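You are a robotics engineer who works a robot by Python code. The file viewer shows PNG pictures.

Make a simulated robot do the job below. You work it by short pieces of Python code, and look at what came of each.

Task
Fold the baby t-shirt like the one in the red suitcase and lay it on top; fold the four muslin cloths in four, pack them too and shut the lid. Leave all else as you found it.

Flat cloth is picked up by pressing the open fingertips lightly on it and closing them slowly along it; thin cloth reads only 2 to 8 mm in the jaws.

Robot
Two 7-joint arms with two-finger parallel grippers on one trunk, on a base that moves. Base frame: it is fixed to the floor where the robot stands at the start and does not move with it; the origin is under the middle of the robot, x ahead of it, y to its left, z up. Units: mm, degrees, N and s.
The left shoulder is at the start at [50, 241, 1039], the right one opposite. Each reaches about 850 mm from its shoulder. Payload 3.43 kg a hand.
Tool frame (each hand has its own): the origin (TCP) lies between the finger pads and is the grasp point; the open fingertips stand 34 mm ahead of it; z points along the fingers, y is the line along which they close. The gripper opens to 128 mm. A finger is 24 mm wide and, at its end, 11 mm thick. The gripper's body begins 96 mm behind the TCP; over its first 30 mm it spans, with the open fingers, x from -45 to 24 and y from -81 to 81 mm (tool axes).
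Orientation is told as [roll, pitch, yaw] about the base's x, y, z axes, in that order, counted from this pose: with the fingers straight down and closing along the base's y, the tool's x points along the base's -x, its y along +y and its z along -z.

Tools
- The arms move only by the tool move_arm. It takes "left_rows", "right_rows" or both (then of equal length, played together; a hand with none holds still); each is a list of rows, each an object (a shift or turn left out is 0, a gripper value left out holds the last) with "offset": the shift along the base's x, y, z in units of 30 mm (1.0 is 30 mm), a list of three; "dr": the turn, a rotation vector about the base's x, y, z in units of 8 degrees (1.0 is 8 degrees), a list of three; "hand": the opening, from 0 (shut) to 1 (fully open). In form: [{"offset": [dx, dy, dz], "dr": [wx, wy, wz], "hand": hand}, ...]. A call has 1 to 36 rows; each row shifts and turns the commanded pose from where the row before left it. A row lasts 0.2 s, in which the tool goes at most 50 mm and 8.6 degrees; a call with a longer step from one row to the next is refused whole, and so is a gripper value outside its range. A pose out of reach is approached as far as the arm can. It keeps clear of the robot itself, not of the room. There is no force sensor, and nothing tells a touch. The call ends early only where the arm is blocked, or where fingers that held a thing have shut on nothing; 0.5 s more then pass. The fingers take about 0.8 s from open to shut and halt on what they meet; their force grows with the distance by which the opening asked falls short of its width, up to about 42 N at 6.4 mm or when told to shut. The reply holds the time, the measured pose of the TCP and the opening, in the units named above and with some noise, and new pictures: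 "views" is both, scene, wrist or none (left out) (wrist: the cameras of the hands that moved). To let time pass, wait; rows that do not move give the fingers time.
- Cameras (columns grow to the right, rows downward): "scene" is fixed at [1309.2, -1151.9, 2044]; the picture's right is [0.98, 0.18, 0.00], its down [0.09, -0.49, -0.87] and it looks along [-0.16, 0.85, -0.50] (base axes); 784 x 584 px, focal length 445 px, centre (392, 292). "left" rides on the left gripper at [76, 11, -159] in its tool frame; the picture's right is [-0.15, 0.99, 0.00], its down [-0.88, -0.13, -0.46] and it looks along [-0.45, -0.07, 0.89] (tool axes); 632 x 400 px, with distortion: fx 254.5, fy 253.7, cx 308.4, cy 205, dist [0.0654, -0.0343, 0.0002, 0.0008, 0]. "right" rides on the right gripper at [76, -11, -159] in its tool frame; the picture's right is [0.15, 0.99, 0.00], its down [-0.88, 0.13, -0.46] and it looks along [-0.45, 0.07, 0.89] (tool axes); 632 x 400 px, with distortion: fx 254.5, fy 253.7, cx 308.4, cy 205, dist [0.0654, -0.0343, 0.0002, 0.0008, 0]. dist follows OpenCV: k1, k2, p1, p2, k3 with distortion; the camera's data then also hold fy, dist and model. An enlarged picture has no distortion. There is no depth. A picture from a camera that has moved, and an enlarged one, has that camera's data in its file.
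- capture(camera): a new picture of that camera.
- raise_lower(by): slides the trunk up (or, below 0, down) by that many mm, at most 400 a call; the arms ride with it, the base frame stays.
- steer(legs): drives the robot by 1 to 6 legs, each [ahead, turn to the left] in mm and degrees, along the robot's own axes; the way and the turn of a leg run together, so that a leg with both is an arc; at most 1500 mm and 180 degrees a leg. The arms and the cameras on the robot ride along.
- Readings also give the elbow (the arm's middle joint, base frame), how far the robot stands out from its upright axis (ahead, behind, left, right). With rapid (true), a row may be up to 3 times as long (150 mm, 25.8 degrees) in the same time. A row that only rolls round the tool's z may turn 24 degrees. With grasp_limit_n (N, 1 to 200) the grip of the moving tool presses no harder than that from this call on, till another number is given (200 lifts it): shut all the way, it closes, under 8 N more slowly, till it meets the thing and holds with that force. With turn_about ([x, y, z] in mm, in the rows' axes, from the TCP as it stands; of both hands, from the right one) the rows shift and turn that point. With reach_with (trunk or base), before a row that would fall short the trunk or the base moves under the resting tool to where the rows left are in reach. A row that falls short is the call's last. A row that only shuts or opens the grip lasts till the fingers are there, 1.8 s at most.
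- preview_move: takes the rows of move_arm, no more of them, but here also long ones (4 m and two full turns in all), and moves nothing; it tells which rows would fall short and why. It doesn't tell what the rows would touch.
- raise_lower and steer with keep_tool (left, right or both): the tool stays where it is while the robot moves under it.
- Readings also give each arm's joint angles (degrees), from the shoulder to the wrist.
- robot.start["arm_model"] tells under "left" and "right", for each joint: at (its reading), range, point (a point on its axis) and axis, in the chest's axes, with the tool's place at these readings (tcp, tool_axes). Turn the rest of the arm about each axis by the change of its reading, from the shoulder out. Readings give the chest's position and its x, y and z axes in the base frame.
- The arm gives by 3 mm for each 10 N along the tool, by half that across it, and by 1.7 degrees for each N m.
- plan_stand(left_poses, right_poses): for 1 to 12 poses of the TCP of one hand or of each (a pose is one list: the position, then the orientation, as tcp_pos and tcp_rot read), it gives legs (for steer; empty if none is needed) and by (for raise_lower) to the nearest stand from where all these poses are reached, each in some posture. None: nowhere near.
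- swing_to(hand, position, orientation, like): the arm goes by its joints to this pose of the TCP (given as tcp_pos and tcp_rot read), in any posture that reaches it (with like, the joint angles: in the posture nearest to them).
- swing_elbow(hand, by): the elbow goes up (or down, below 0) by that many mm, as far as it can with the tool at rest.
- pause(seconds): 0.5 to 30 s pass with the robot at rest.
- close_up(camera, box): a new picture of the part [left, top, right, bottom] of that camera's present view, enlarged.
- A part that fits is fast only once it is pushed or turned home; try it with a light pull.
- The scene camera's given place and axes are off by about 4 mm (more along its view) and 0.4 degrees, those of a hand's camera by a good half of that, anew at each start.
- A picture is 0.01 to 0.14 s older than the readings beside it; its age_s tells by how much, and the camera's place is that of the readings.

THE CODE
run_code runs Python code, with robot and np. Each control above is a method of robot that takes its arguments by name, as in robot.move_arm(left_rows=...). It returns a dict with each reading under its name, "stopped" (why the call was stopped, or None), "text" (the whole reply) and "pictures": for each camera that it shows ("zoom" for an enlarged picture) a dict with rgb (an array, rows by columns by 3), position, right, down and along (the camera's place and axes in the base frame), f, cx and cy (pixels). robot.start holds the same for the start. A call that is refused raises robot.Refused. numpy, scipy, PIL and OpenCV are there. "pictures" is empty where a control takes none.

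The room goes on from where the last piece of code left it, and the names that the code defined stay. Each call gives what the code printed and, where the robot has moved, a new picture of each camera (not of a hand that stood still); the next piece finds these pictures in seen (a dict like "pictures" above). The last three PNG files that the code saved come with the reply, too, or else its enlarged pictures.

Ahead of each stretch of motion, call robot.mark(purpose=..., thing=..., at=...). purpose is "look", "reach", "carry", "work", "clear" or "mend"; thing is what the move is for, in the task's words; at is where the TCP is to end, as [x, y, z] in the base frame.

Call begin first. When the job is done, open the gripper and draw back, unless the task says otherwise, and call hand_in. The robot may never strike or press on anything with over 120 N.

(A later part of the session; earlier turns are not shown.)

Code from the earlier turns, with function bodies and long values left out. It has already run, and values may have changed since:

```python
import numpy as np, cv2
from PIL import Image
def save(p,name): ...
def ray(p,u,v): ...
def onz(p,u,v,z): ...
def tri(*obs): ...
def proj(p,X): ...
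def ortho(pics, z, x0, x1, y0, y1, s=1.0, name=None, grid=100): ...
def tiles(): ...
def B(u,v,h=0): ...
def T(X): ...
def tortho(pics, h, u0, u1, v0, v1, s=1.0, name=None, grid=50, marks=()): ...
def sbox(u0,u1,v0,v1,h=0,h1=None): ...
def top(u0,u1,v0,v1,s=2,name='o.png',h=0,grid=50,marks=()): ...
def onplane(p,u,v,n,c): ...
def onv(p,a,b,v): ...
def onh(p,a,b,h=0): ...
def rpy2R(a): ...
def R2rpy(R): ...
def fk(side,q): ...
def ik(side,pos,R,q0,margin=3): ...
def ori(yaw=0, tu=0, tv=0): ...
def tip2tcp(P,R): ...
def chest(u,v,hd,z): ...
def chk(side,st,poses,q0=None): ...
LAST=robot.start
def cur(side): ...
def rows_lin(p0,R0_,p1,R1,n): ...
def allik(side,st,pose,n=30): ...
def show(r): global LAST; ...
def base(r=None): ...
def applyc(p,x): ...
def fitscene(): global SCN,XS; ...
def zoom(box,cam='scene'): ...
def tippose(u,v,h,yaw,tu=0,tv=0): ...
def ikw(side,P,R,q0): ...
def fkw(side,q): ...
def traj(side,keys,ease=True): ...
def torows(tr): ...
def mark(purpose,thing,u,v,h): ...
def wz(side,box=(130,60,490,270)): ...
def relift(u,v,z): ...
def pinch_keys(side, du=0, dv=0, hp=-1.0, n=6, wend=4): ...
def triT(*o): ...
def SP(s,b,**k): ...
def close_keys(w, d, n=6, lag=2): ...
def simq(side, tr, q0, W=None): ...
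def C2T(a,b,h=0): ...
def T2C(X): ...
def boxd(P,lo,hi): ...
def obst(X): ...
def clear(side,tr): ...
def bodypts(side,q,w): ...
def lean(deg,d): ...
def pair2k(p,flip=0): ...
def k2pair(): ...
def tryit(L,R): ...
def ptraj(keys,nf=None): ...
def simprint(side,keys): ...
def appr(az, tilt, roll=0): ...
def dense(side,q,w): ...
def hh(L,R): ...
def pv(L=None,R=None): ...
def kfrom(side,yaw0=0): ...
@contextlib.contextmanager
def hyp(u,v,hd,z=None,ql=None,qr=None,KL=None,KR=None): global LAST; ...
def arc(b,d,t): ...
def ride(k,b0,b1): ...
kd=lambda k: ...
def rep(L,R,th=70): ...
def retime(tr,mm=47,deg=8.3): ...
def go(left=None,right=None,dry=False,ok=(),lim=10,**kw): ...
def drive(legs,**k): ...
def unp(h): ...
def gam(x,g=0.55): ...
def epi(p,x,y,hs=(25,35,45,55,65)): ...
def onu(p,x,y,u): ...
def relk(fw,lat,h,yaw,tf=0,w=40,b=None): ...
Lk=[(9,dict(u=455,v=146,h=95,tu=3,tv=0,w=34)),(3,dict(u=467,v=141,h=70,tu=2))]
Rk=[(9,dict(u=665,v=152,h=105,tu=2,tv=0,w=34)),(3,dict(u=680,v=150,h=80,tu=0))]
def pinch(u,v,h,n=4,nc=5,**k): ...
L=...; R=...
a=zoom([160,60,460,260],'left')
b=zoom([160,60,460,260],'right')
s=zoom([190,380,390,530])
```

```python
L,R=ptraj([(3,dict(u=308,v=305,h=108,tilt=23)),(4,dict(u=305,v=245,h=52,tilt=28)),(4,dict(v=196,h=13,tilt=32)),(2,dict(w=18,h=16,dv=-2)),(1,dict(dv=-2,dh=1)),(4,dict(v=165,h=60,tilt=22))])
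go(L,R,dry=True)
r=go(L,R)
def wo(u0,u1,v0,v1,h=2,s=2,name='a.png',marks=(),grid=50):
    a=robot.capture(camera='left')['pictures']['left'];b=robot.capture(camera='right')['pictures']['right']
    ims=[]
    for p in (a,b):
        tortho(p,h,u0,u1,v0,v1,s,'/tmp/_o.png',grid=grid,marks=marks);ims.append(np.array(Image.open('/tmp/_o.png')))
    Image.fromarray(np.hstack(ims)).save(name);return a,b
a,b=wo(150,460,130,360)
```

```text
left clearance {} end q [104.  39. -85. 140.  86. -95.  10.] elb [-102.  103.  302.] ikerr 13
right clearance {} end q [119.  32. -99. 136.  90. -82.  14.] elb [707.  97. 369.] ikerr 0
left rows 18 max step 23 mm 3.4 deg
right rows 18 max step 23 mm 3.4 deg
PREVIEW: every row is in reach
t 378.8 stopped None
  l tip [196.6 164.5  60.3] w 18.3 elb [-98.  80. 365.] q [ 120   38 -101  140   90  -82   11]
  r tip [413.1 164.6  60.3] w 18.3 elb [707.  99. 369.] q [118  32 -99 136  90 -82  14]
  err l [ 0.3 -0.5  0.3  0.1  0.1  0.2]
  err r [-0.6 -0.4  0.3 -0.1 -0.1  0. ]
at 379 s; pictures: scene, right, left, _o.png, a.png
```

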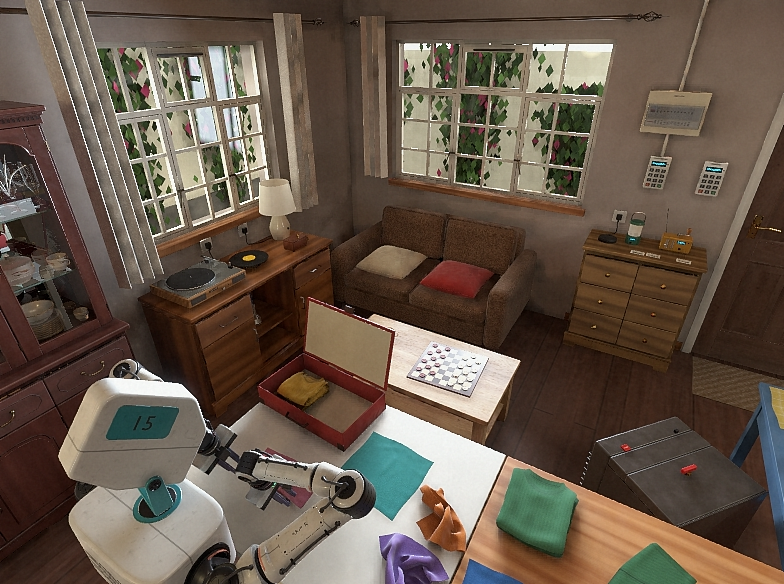

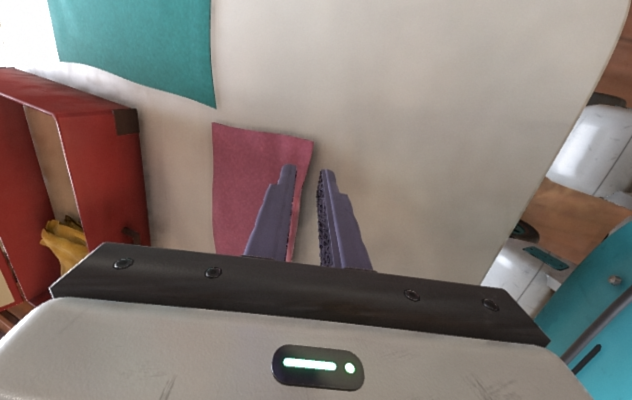

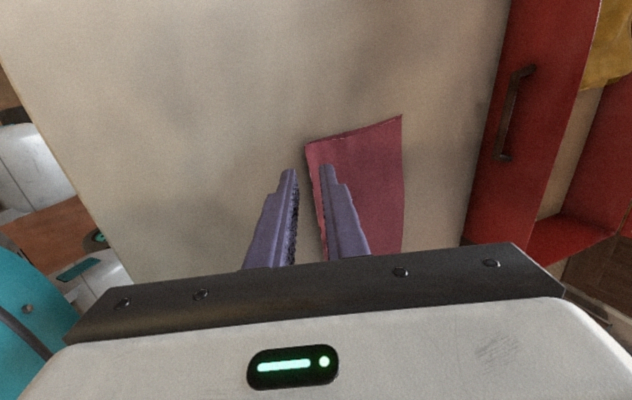

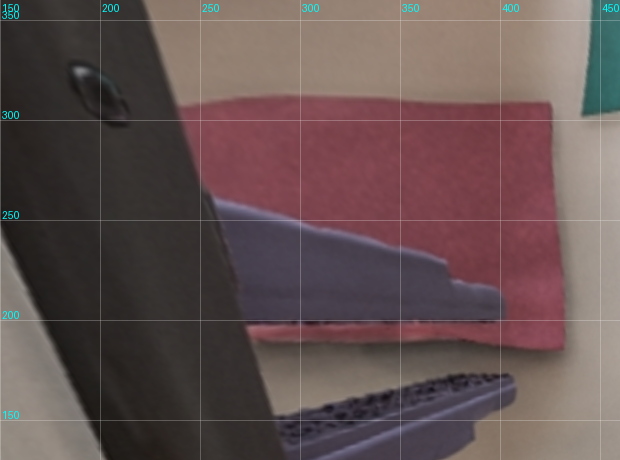

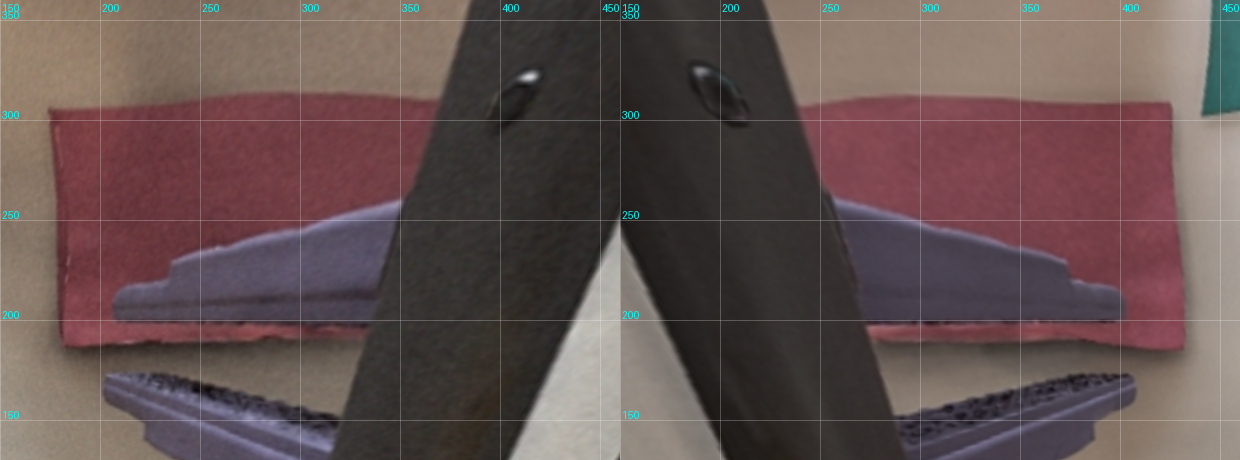

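```python
def wo(u0,u1,v0,v1,h=2,s=2,name='a.png',marks=(),grid=50,zz=False):
    ims=[];ps=[]
    for c in ('left','right'):
        p=robot.capture(camera=c)['pictures'][c];ps.append(p)
        tortho(p,h,u0,u1,v0,v1,s,name,grid=grid,marks=marks);ims.append(np.array(Image.open(name)))
    Image.fromarray(np.hstack(ims)).save(name);return ps
L,R=ptraj([(7,dict(u=304,v=225,h=70,phi=135,half=75,tilt=8,splay=2,w=38)),(7,dict(v=249,h=48,phi=90,half=47,tilt=0,splay=5))])
go(L,R,dry=True);hh(L,R)
ol=simq('left',L,LAST['left_joint angles']);orr=simq('right',R,LAST['right_joint angles'])
kl=L[-1].copy();kr=R[-1].copy();kl[[2,6]]=0;kr[[2,6]]=0
def place_keys(h0=7,u=305,v=512,t1=48,t2=22):
    return [(4,dict(dv=10,h=100,dphi=12)),(9,dict(u=u,v=400,h=212,phi=168,tilt=22)),(6,dict(v=v+75,h=185+h0*.5,phi=176.5,tilt=t1-4)),(4,dict(v=v+104,h=122+h0,tilt=t1)),(4,dict(v=v+52,h=62+h0,tilt=(t1+t2)/2+2)),(4,dict(v=v,h=14+h0,tilt=t2)),(2,dict(w=16,dh=3)),(1,dict(dh=1)),(5,dict(v=v-12,h=115,tilt=t2-6))]
with hyp(*base(),ql=ol[-1][0],qr=orr[-1][0],KL=kl,KR=kr):
    L2,R2=ptraj(place_keys());rep(L2,R2)
```

```text
left clearance {} end q [ 103.    9.  -96.   71.  108.  -93. -118.] elb [ 50. 159. 308.] ikerr 0
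right clearance {} end q [ 116.   10. -103.  101.  109.  -78.   86.] elb [597. 136. 371.] ikerr 0
left rows 15 max step 22 mm 7.7 deg
right rows 15 max step 11 mm 7.6 deg
PREVIEW: every row is in reach
gap [127 123 116 107  97  87  77  69  61  54  46  39  33  29  27]
left {'wall': (16, 'finger', 33), 'handle': (36, 'finger', 33)} err 0 minq2 -5 [105.  -5. -99.  20. 104. -83. -69.] [123. 155. 316.] [258. 503. 115.  -4.   6.  16.  16.]
right {'wall': (16, 'finger', 33)} err 0 minq2 -12 [104. -12. -94.  12.  96. -85. -62.] [476. 147. 310.] [352. 497. 115. 176.  -4.  16.  16.]
gap [27 27 27 27 27 27 27 27 27 27 26 26 26 26 25 25 24 24 23 23 23 23 23 23
 23 23 24 24 24 25 25 26 26 26 26 26 26 26 26 26]
at 379 s; pictures: scene
```

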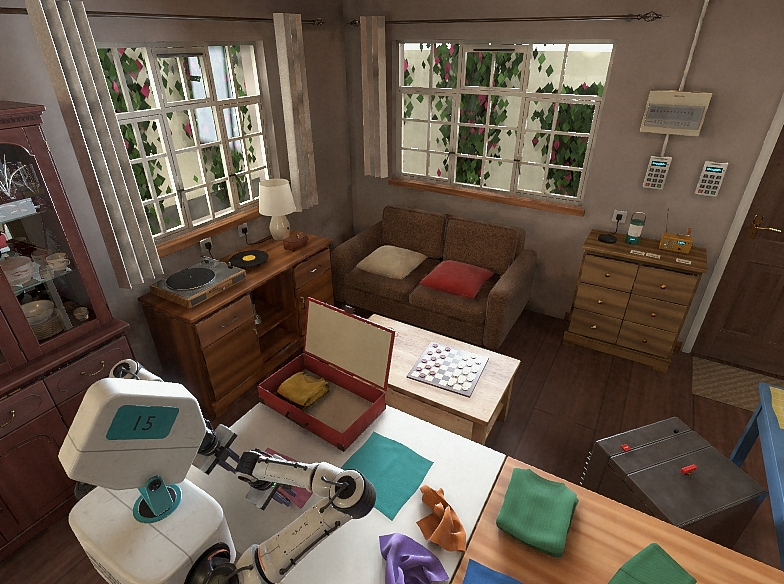

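```python
mark('reach','muslin cloths',304,296,0)
r=go(L,R)
a,b=wo(150,460,150,350,h=2,marks=[(304,296),(304,202)])
```

```text
t 382.3 stopped None
  l tip [304.3 295.7  47.3] w 38.0 elb [ 50. 160. 305.] q [ 102    9  -95   71  107  -94 -118]
  r tip [303.5 201.9  47.7] w 38.3 elb [597. 135. 372.] q [ 116   10 -103  101  109  -78   86]
  err l [ 0.3 -0.3 -0.7  0.1 -0.1  0.1]
  err r [-0.5 -0.1 -0.3  0.2 -0.1 -0.1]
at 382 s; pictures: scene, right, left, a.png
```

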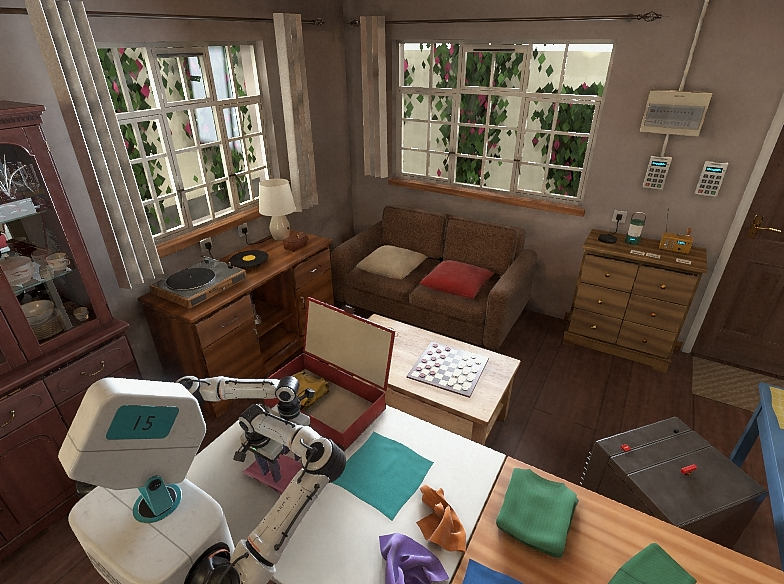

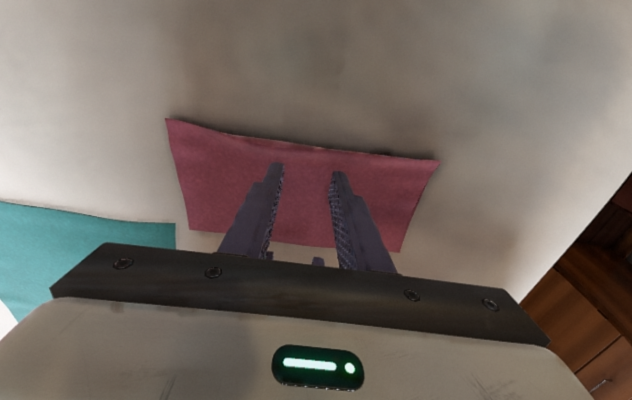

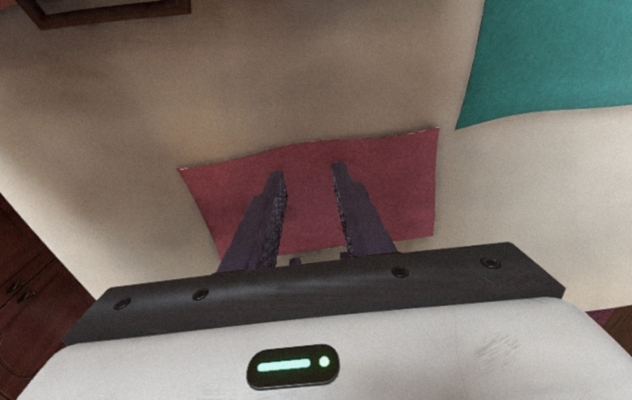

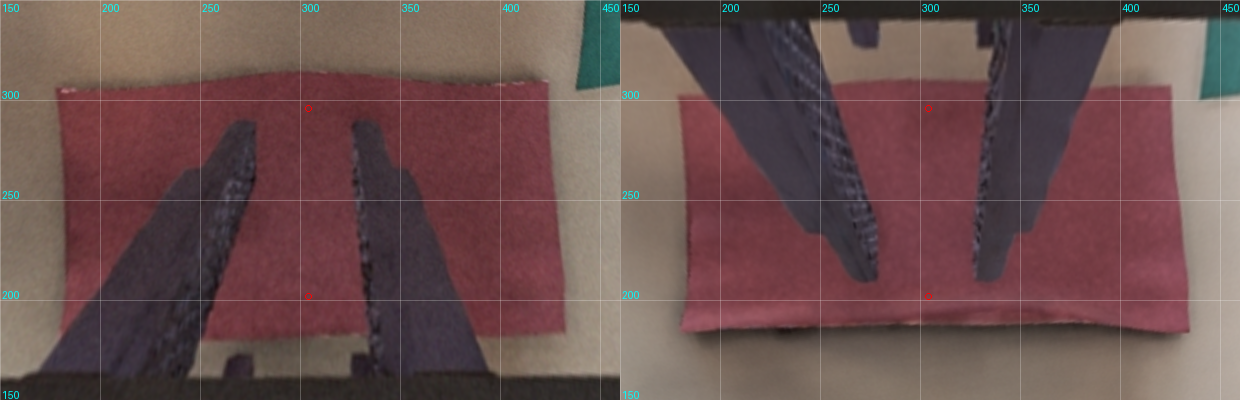

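```python
r=go(pinch(302,296,-0.2,n=3,yaw=-87.5),pinch(306.5,203,-0.2,n=3,yaw=92.5))
L2,R2=ptraj(place_keys())
mark('carry','muslin cloths',305,512,21)
r=go(L2[:14],R2[:14])
a=zoom([180,80,440,250],'left');b=zoom([180,80,440,250],'right')
Image.fromarray(np.vstack([a['rgb'],b['rgb']])).save('b.png')
s=zoom([230,350,390,470]);Image.fromarray(s['rgb']).save('c.png')
```

```text
t 386.3 stopped None
  l tip [302.7 295.7   2.7] w 3.5 elb [ 46. 163. 286.] q [  99   10  -98   73  104  -89 -115]
  r tip [306.2 203.    3.1] w 2.0 elb [595. 144. 352.] q [ 112   10 -107  103  104  -73   86]
  err l [ 0.7 -0.3  2.4  0.2  0.   0.4]
  err r [-0.3  0.   2.8 -0.1 -0.2 -0. ]
t 389.6 stopped None
  l tip [259.5 409.5 211.8] w 3.5 elb [  1. 121. 385.] q [119  18 -96  68 105 -83 -51]
  r tip [350.6 390.5 211.6] w 2.0 elb [594. 127. 388.] q [119  10 -93  68  96 -91 -20]
  err l [ 0.  -0.2 -0.2  0.1 -0.2  0.1]
  err r [ 0.1  0.2 -0.4  0.   0.3 -0.1]
at 391 s; pictures: scene, right, left, b.png, c.png
```

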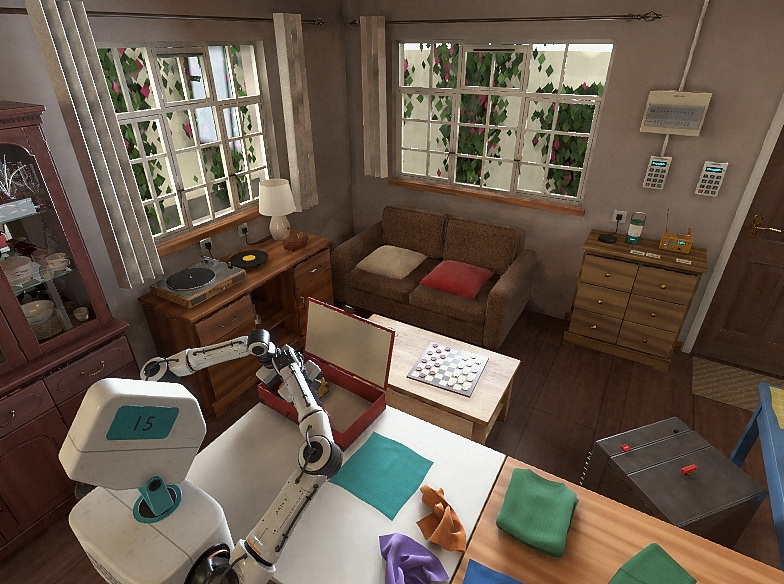

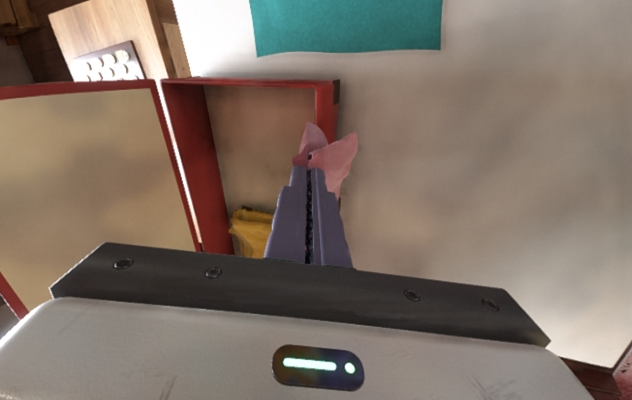

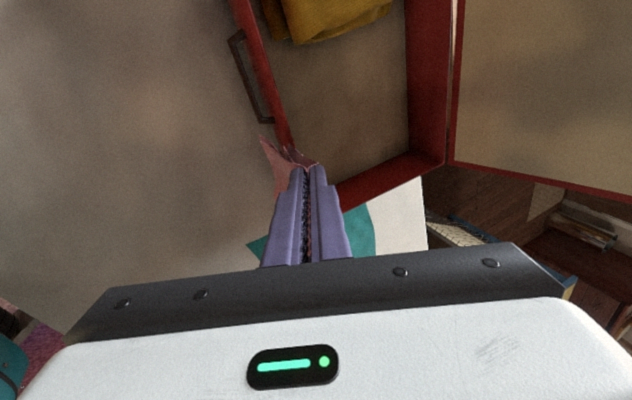

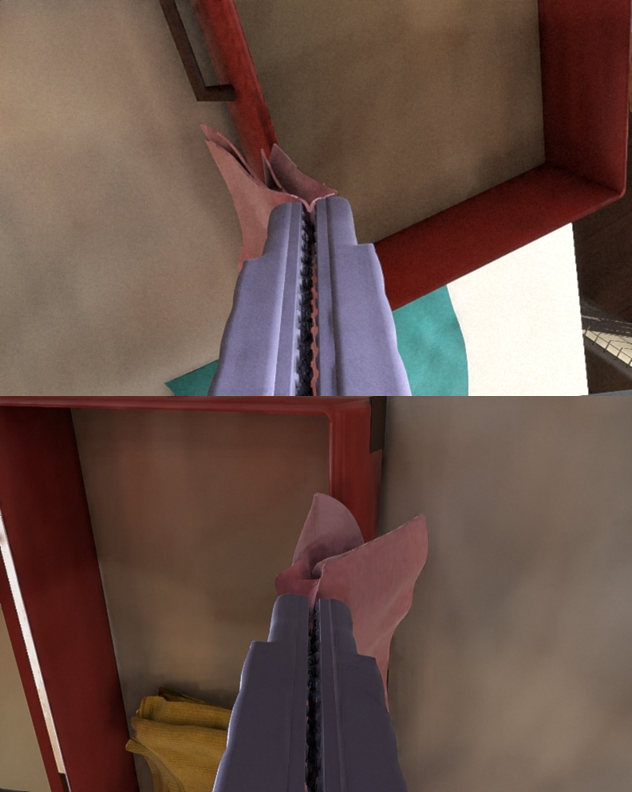

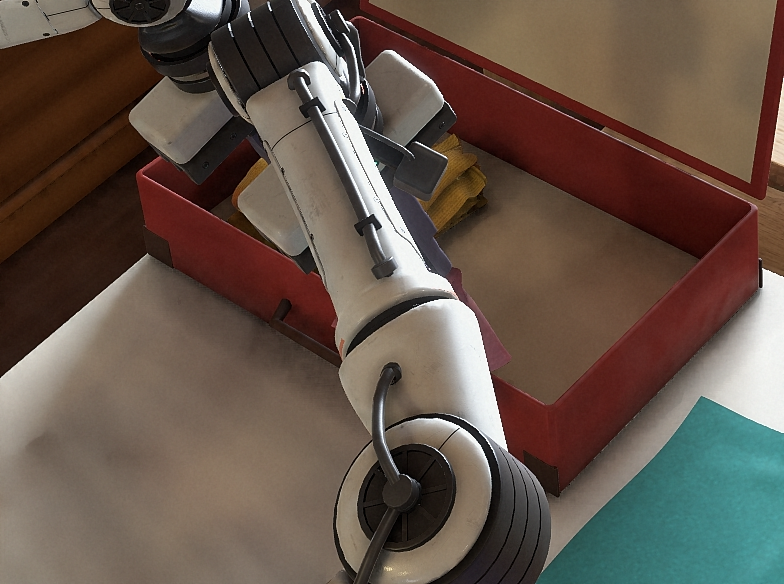

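```python
def lay_keys(h0=7,u=305,v=512,t1=48,t2=23):
    return [(6,dict(u=u+3,v=v+75,h=188+h0*.5,phi=176.5,tilt=t1-4)),(4,dict(u=u+4,v=v+112,h=128+h0,tilt=t1)),(3,dict(u=u+2,v=v+80,h=98+h0,tilt=t1-6)),(3,dict(u=u,v=v+40,h=55+h0,tilt=t2+9)),(4,dict(u=u-2,v=v,h=14+h0,tilt=t2)),(2,dict(w=16,dh=3)),(1,dict(dh=1)),(5,dict(v=v-16,h=115,tilt=t2))]
L2,R2=ptraj(lay_keys())
go(L2,R2,dry=True)
r=go(L2[:11],R2[:11])
a=zoom([160,60,460,260],'left');b=zoom([160,60,460,260],'right')
Image.fromarray(np.vstack([a['rgb'],b['rgb']])).save('b.png')
s=zoom([290,350,400,450]);Image.fromarray(s['rgb']).save('c.png')
```

```text
left clearance {'wall': (14, 'finger', 22), 'handle': (35, 'finger', 22)} end q [ 107.    9. -100.   49.   98.  -74.  -53.] elb [ 51. 154. 328.] ikerr 0
right clearance {'wall': (14, 'finger', 22)} end q [105.   2. -95.  45.  91. -78. -43.] elb [555. 156. 319.] ikerr 0
left rows 28 max step 36 mm 5.1 deg
right rows 28 max step 39 mm 4.9 deg
PREVIEW: every row is in reach
t 394.2 stopped None
  l tip [262.9 626.8 134.1] w 3.5 elb [ 91. 162. 297.] q [ 101    1 -104   34   86  -48  -54]
  r tip [355.4 621.  134.4] w 2.0 elb [510. 159. 289.] q [100  -6 -99  28  75 -54 -45]
  err l [ 0.4 -0.1 -0.9 -0.2 -0.1  0.1]
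  err r [-0.  -0.2 -0.6  0.2  0.1 -0. ]
at 395 s; pictures: scene, right, left, b.png, c.png
```

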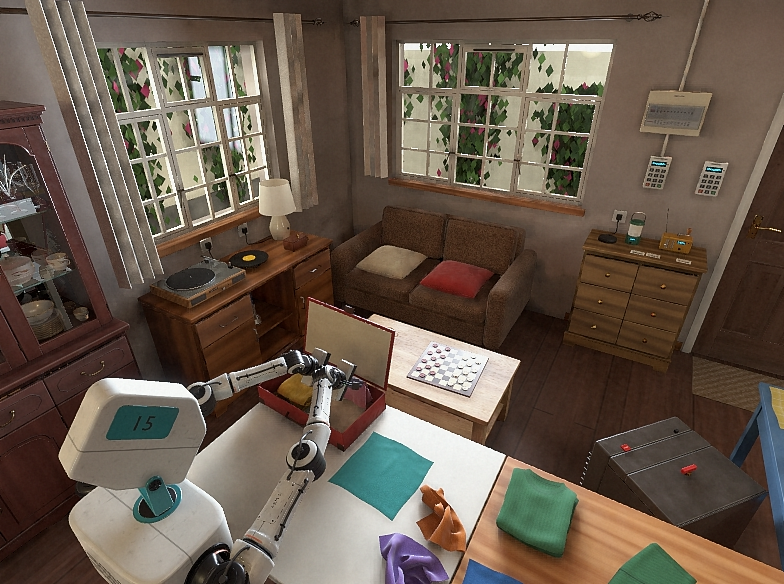

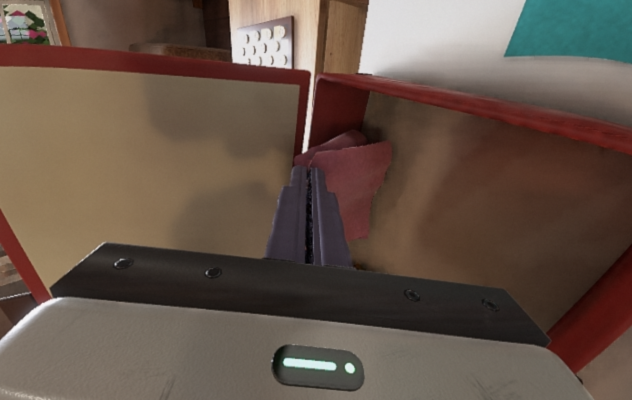

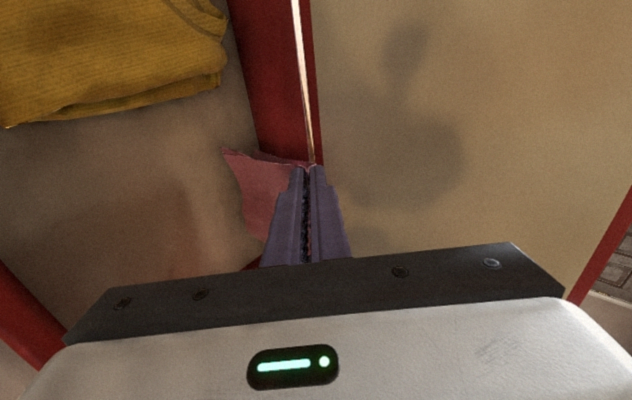

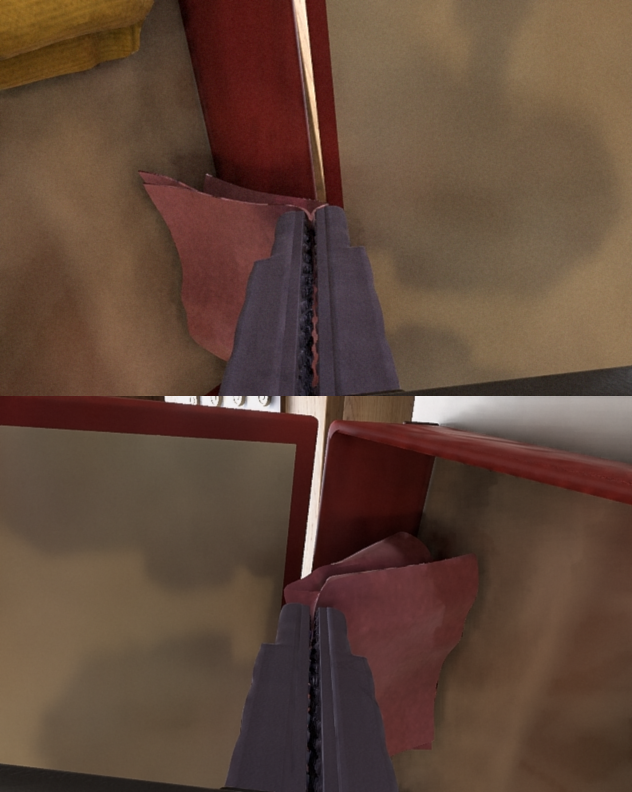

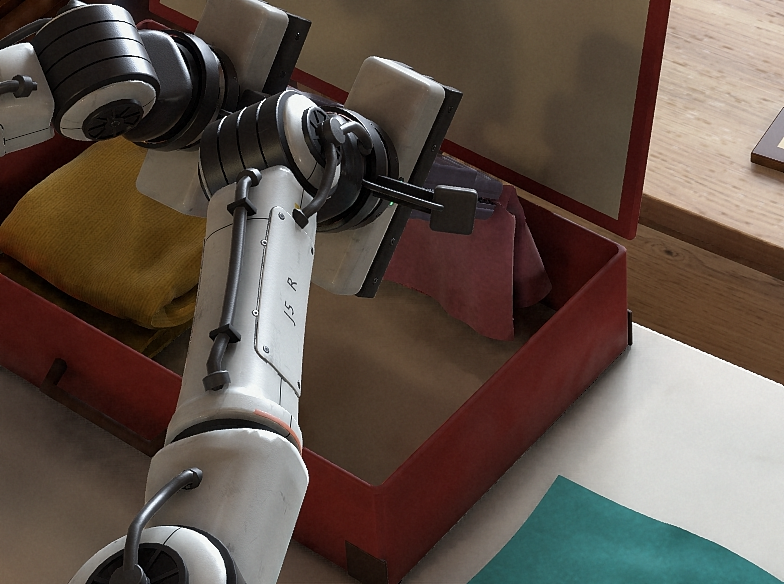

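```python
r=go(L2[10:],R2[10:])
a,b=wo(190,430,450,690,h=12,s=2.4,grid=20)
s=zoom([290,370,400,450]);Image.fromarray(s['rgb']).save('c.png')
```

```text
left clearance {'wall': (14, 'finger', 12), 'handle': (35, 'finger', 12)} end q [ 107.    9. -100.   49.   98.  -74.  -53.] elb [ 51. 154. 328.] ikerr 0
right clearance {'wall': (14, 'finger', 12)} end q [104.   3. -93.  45.  89. -79. -43.] elb [555. 157. 316.] ikerr 0
t 398.8 stopped None
  l tip [256.8 498.2 114.8] w 16.5 elb [ 51. 154. 329.] q [ 107    9 -101   49   99  -74  -53]
  r tip [349.5 492.9 114.4] w 15.9 elb [556. 157. 320.] q [105   3 -96  46  91 -78 -42]
  err l [ 0.2 -0.6 -0.2  0.   0.1 -0.1]
  err r [ 0.  -0.2 -0.6 -0.2  0.1  0.2]
at 399 s; pictures: scene, right, left, a.png, c.png
```

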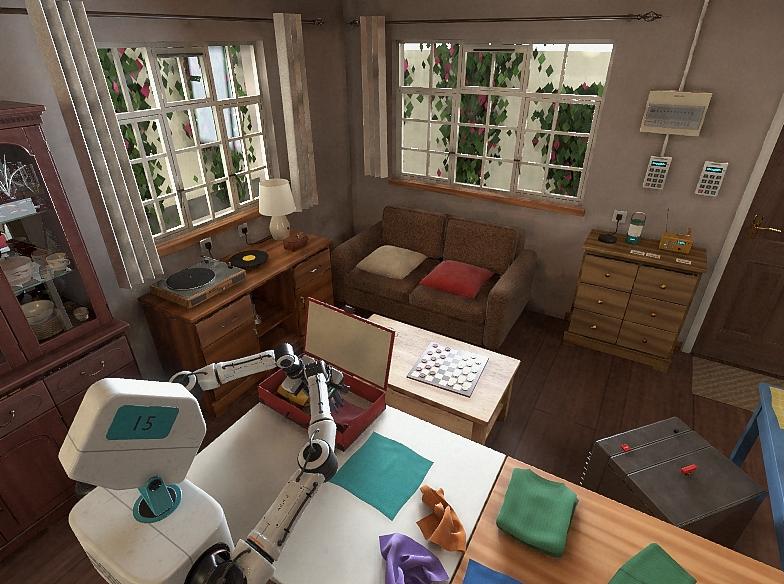

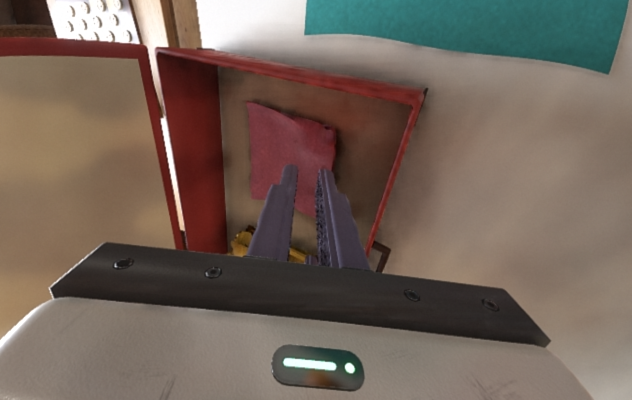

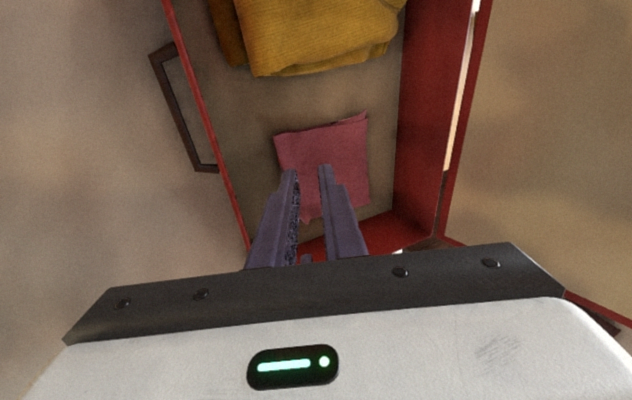

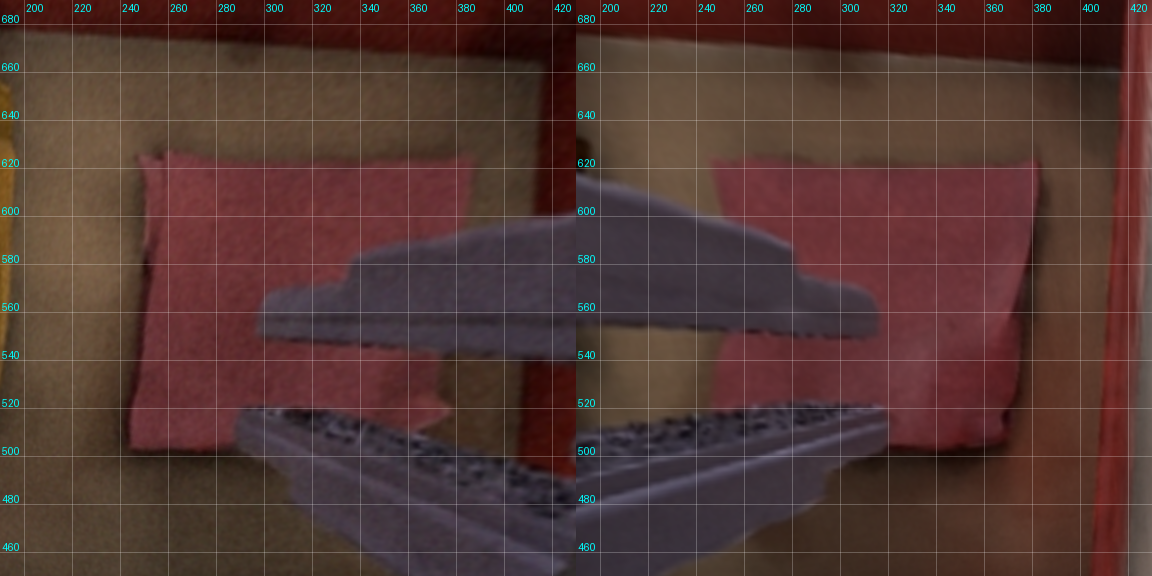

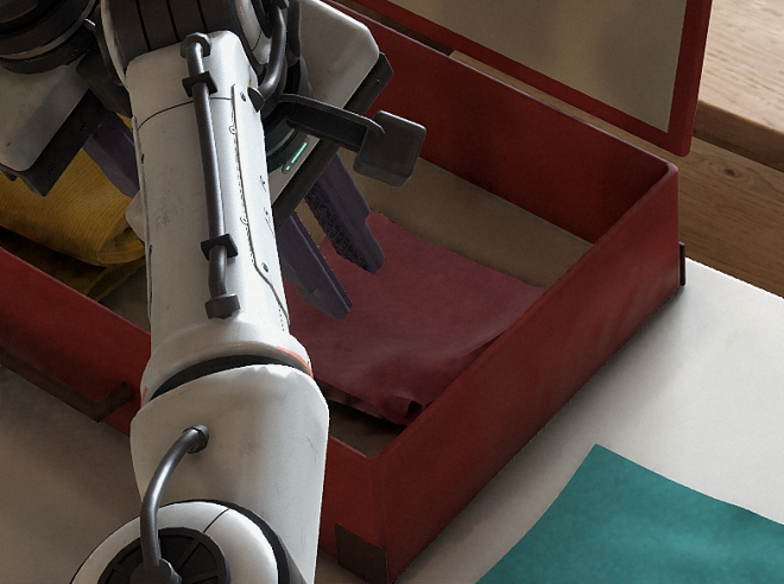

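```python
b=zoom([230,90,370,180],'right');a=zoom([255,95,395,230],'left')
Image.fromarray(gam(np.vstack([a['rgb'],b['rgb']]),.6)).save('b.png')
s=zoom([325,395,375,435]);Image.fromarray(gam(s['rgb'],.6)).save('c.png')
```

```text
at 399 s; pictures: b.png, c.png
```

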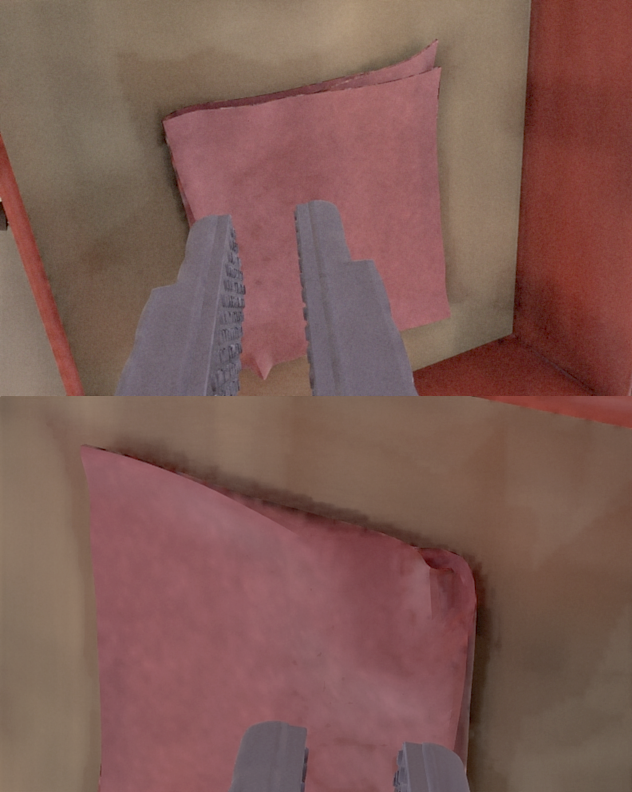

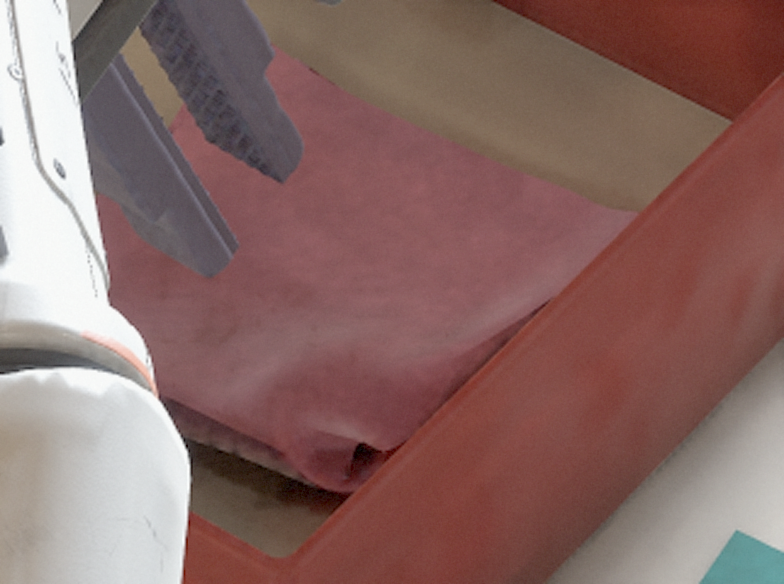

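```python
Lk=[(4,dict(u=300,v=440,h=130,tv=20,tu=7,w=0)),(7,dict(u=455,v=338,h=50,tu=14,tv=12,yaw=0)),(4,dict(u=470,v=332,h=3))]
Rk=[(4,dict(u=440,v=440,h=130,tv=18,tu=0,w=0)),(7,dict(u=655,v=330,h=50,tu=0,tv=8,yaw=180)),(4,dict(u=668,v=324,h=0.2))]
go(Lk,Rk,dry=True);hh(Lk,Rk)
mark('reach','muslin cloths',470,332,3)
r=go(Lk,Rk)
```

```text
left clearance {'wall': (35, 'finger', 2)} end q [ 101.   -6. -102.   66.   98.  -65.  -18.] elb [131. 158. 295.] ikerr 0
right clearance {'wall': (34, 'finger', 2)} end q [ 102.   60. -101.   94.   91.  -82.  -56.] elb [818.  26. 273.] ikerr 0
left rows 15 max step 35 mm 2.3 deg
right rows 15 max step 45 mm 2.0 deg
PREVIEW: every row is in reach
gap [ 25  31  41  53  65  78  93 108 121 132 140 142 141 141 140 140]
left clearance {'wall': (35, 'finger', 2)} end q [ 101.   -6. -102.   66.   98.  -65.  -18.] elb [131. 158. 295.] ikerr 0
right clearance {'wall': (34, 'finger', 2)} end q [ 102.   60. -101.   94.   91.  -82.  -56.] elb [818.  26. 273.] ikerr 0
t 402.0 stopped None
  l tip [470.4 331.9   6.3] w 0.0 elb [132. 159. 295.] q [ 101   -6 -102   66   98  -66  -18]
  r tip [667.9 324.3   3. ] w 0.0 elb [818.  26. 273.] q [ 102   60 -101   94   91  -82  -56]
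  err l [ 0.4 -0.1  3.3  0.2  0.1  0.1]
  err r [-0.1  0.3  2.8 -0.1  0.1  0.3]
at 402 s; pictures: scene, right, left
```

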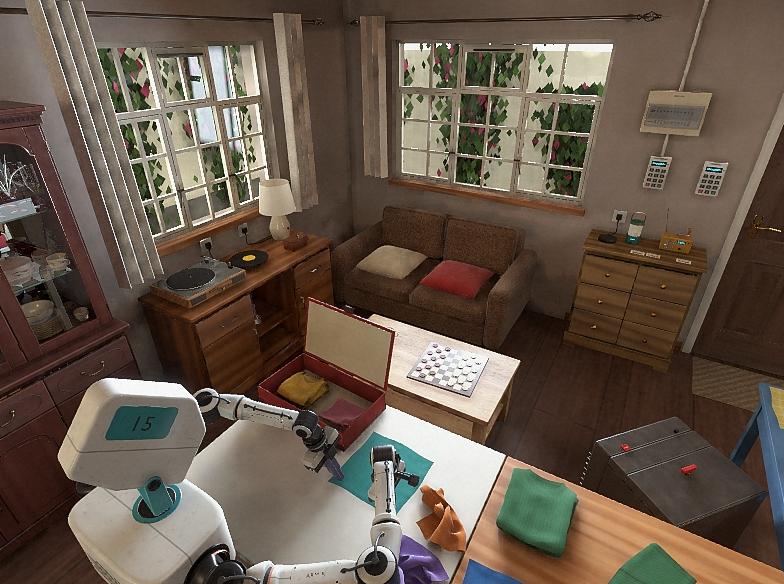

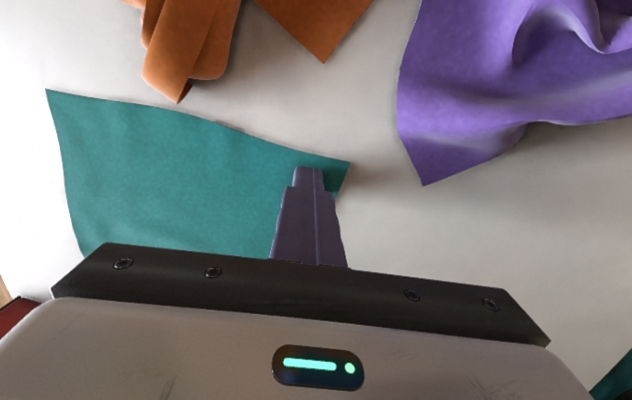

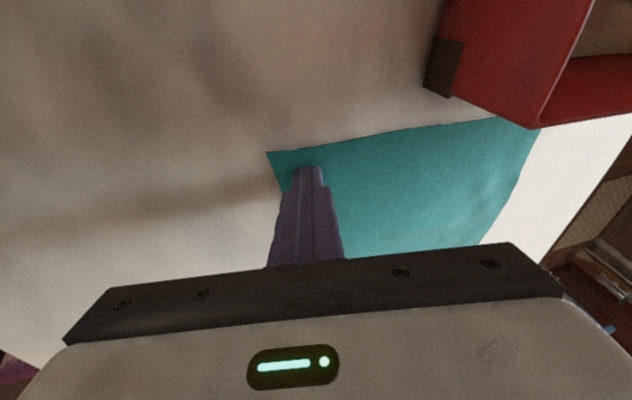

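```python
dr=[(4,dict(du=-18,dv=-45,dh=1.2)),(4,dict(du=-12,dv=-85)),(5,dict(du=-42,dv=-62))]
Lk=dr+[(2,dict(dh=22)),(6,dict(u=395,v=238,h=62,tu=0,tv=0,w=34))]
Rk=dr+[(2,dict(dh=22)),(6,dict(u=612,v=234,h=62,tu=0,tv=0,w=34))]
go(Lk,Rk,dry=True)
mark('carry','muslin cloths',398,140,4)
r=go(Lk,Rk)
a,b=wo(340,680,80,400,h=1,s=1.8)
```

```text
left clearance {} end q [111.  -2. -99.  76. 113. -86. -14.] elb [109. 146. 347.] ikerr 0
right clearance {} end q [110.  60. -97. 108. 102. -96. -42.] elb [818.  18. 295.] ikerr 0
left rows 21 max step 25 mm 4.3 deg
right rows 21 max step 26 mm 1.9 deg
PREVIEW: every row is in reach
t 406.7 stopped None
  l tip [395.1 237.6  62.1] w 33.9 elb [110. 146. 349.] q [ 111   -2 -100   76  113  -86  -14]
  r tip [612.7 233.6  61.9] w 34.2 elb [819.  18. 297.] q [110  60 -98 107 103 -96 -43]
  err l [ 0.1 -0.4  0.1 -0.1 -0.2  0.1]
  err r [ 0.7 -0.4 -0.1 -0.   0.  -0.2]
at 407 s; pictures: scene, right, left, a.png
```

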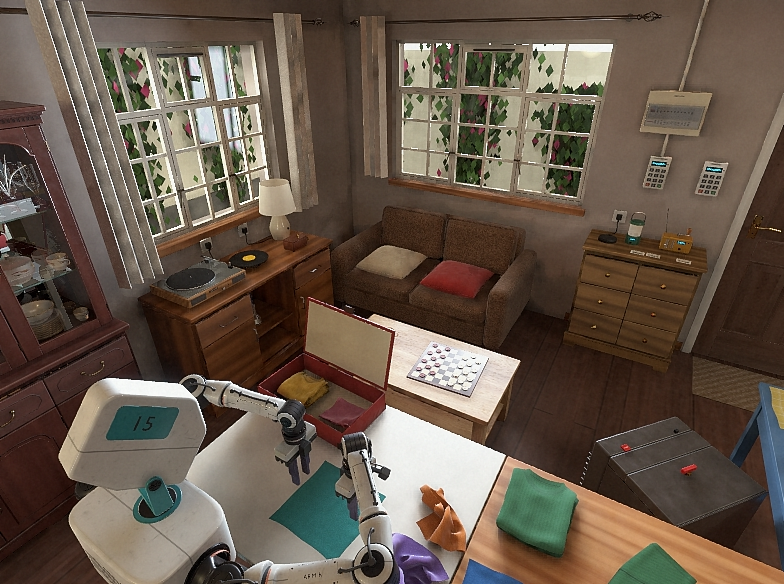

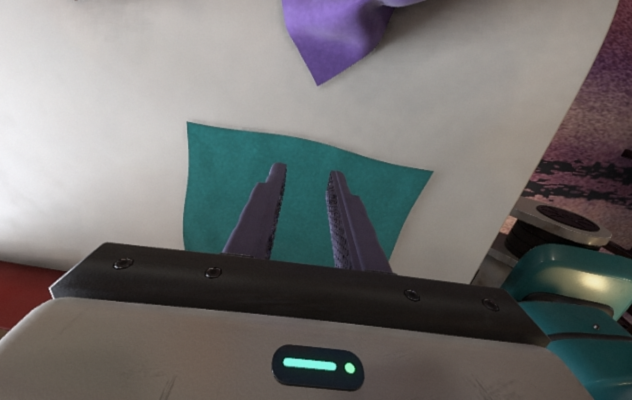

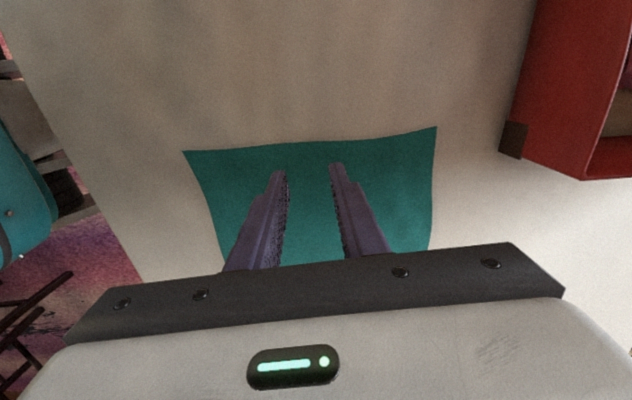

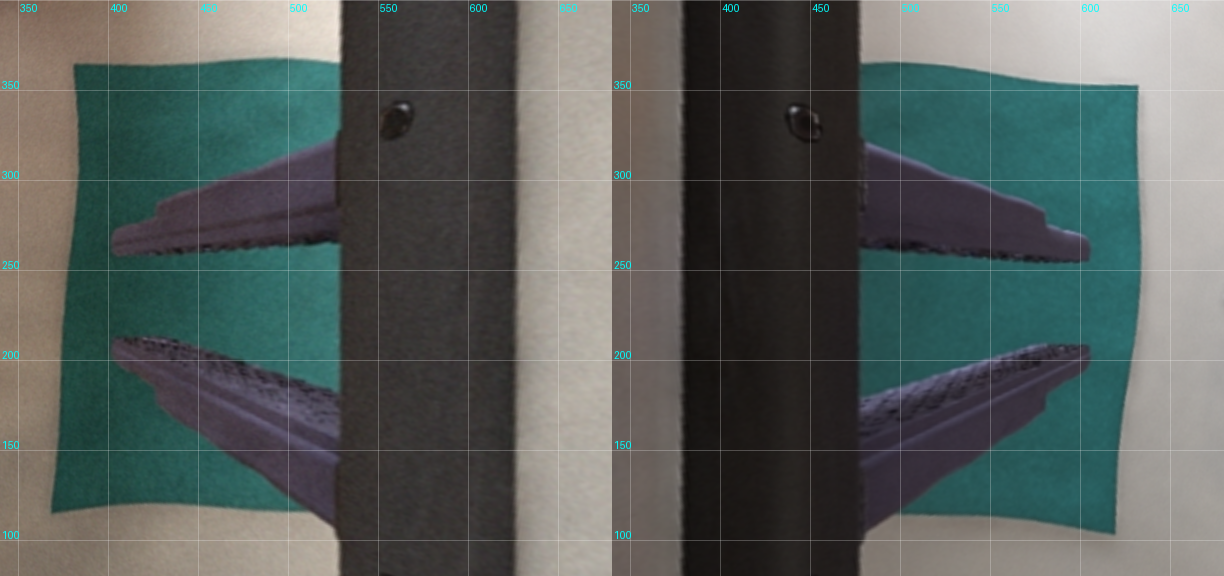

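```python
mark('reach','muslin cloths',396,240,0)
r=go(pinch(396,240.5,-2,n=3,yaw=-2.5),pinch(613,231,-2,n=3,yaw=177.5))
assert min(r['left_gripper_width'],r['right_gripper_width'])>1
def half_lay(u=305):
    return [(3,dict(u=u+3,v=305,h=108,tilt=23)),(4,dict(u=u,v=245,h=52,tilt=28)),(4,dict(v=196,h=13,tilt=32)),(2,dict(w=18,h=16,dv=-2)),(1,dict(dv=-2,dh=1)),(3,dict(v=172,h=52,tilt=24))]
L,R=ptraj([(4,dict(du=-15,dv=8,h=70,dhalf=.7)),(4,dict(u=420,v=290,h=138,phi=180,tilt=10)),(5,dict(u=325,v=335,h=138,tilt=20))]+half_lay())
mark('work','muslin cloths',305,196,13)
r=go(L,R)
a,b=wo(150,460,130,360)
```

```text
t 411.5 stopped None
  l tip [396.6 240.2   1.7] w 2.3 elb [113. 156. 319.] q [ 106   -3 -104   78  108  -80  -15]
  r tip [612.4 230.9   1.6] w 2.0 elb [824.  17. 275.] q [ 103   62 -101  111   96  -89  -39]
  err l [ 0.6 -0.3  3.2 -0.  -0.2  0.2]
  err r [-0.6 -0.1  3.1 -0.   0.   0.3]
t 418.0 stopped None
  l tip [195.8 171.8  52.3] w 18.3 elb [-95.  78. 374.] q [ 122   37 -106  141   86  -78   13]
  r tip [414.4 171.9  51.9] w 18.0 elb [707. 107. 348.] q [114  32 -97 138  84 -85  16]
  err l [ 0.1 -0.2  0.3  0.2 -0.1 -0. ]
  err r [ 0.1 -0.1 -0.1 -0.   0.   0.3]
at 418 s; pictures: scene, right, left, a.png
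```

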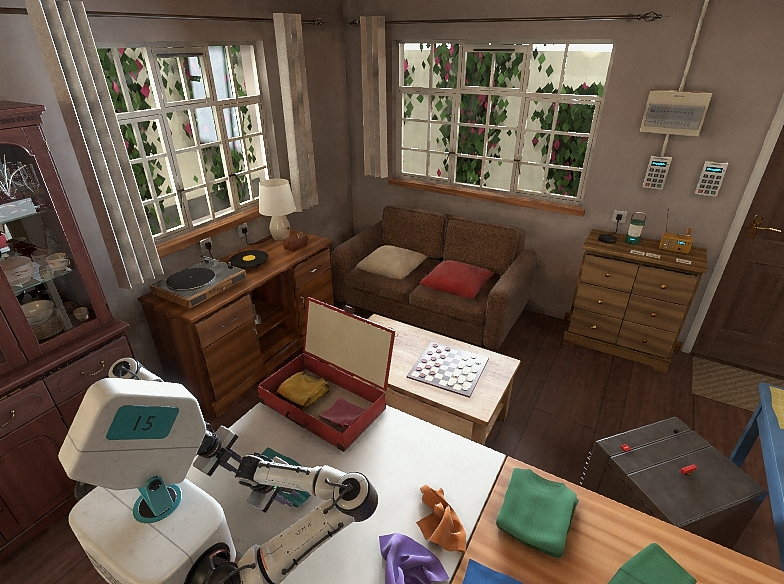

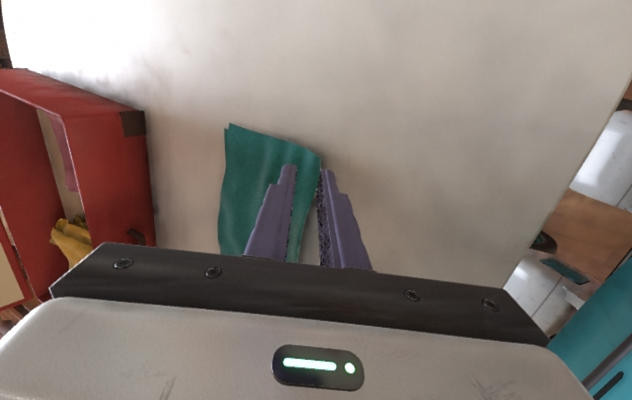

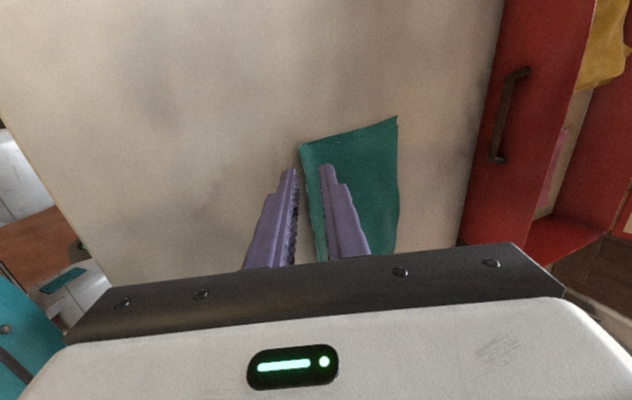

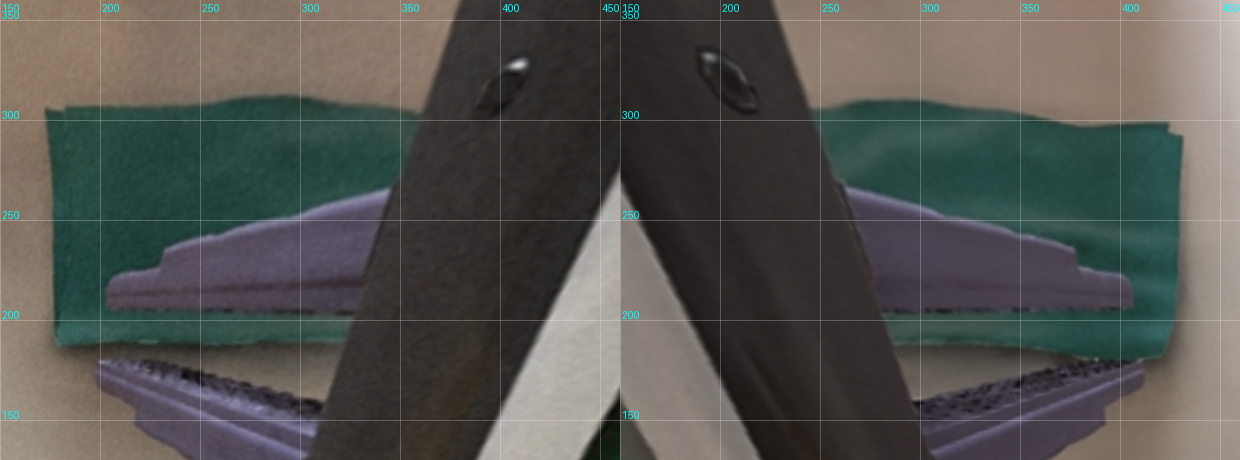

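```python
b=zoom([200,105,350,200],'right');Image.fromarray(gam(b['rgb'],.6)).save('b.png')
L,R=ptraj([(7,dict(u=303,v=225,h=70,phi=225,half=75,tilt=8,splay=2,w=38)),(7,dict(v=247,h=48,phi=270,half=46,tilt=0,splay=5))])
hh(L,R)
mark('reach','muslin cloths',303,201,0)
r=go(L,R)
a,b=wo(150,460,150,350,h=2,marks=[(303,293),(303,201)])
```

```text
gap [129 124 117 108  98  87  77  69  61  53  45  38  32  27  25]
t 421.5 stopped None
  l tip [303.1 201.1  47.8] w 36.8 elb [ 17. 122. 389.] q [ 120   15 -108  106  112  -74   84]
  r tip [303.5 293.2  46.7] w 37.1 elb [558. 162. 296.] q [ 100    3  -92   66  105  -96 -117]
  err l [ 0.1  0.1 -0.2  0.  -0.2 -0.1]
  err r [ 0.5  0.2 -1.3 -0.2  0.2 -0.2]
at 421 s; pictures: scene, right, left, b.png, a.png
```

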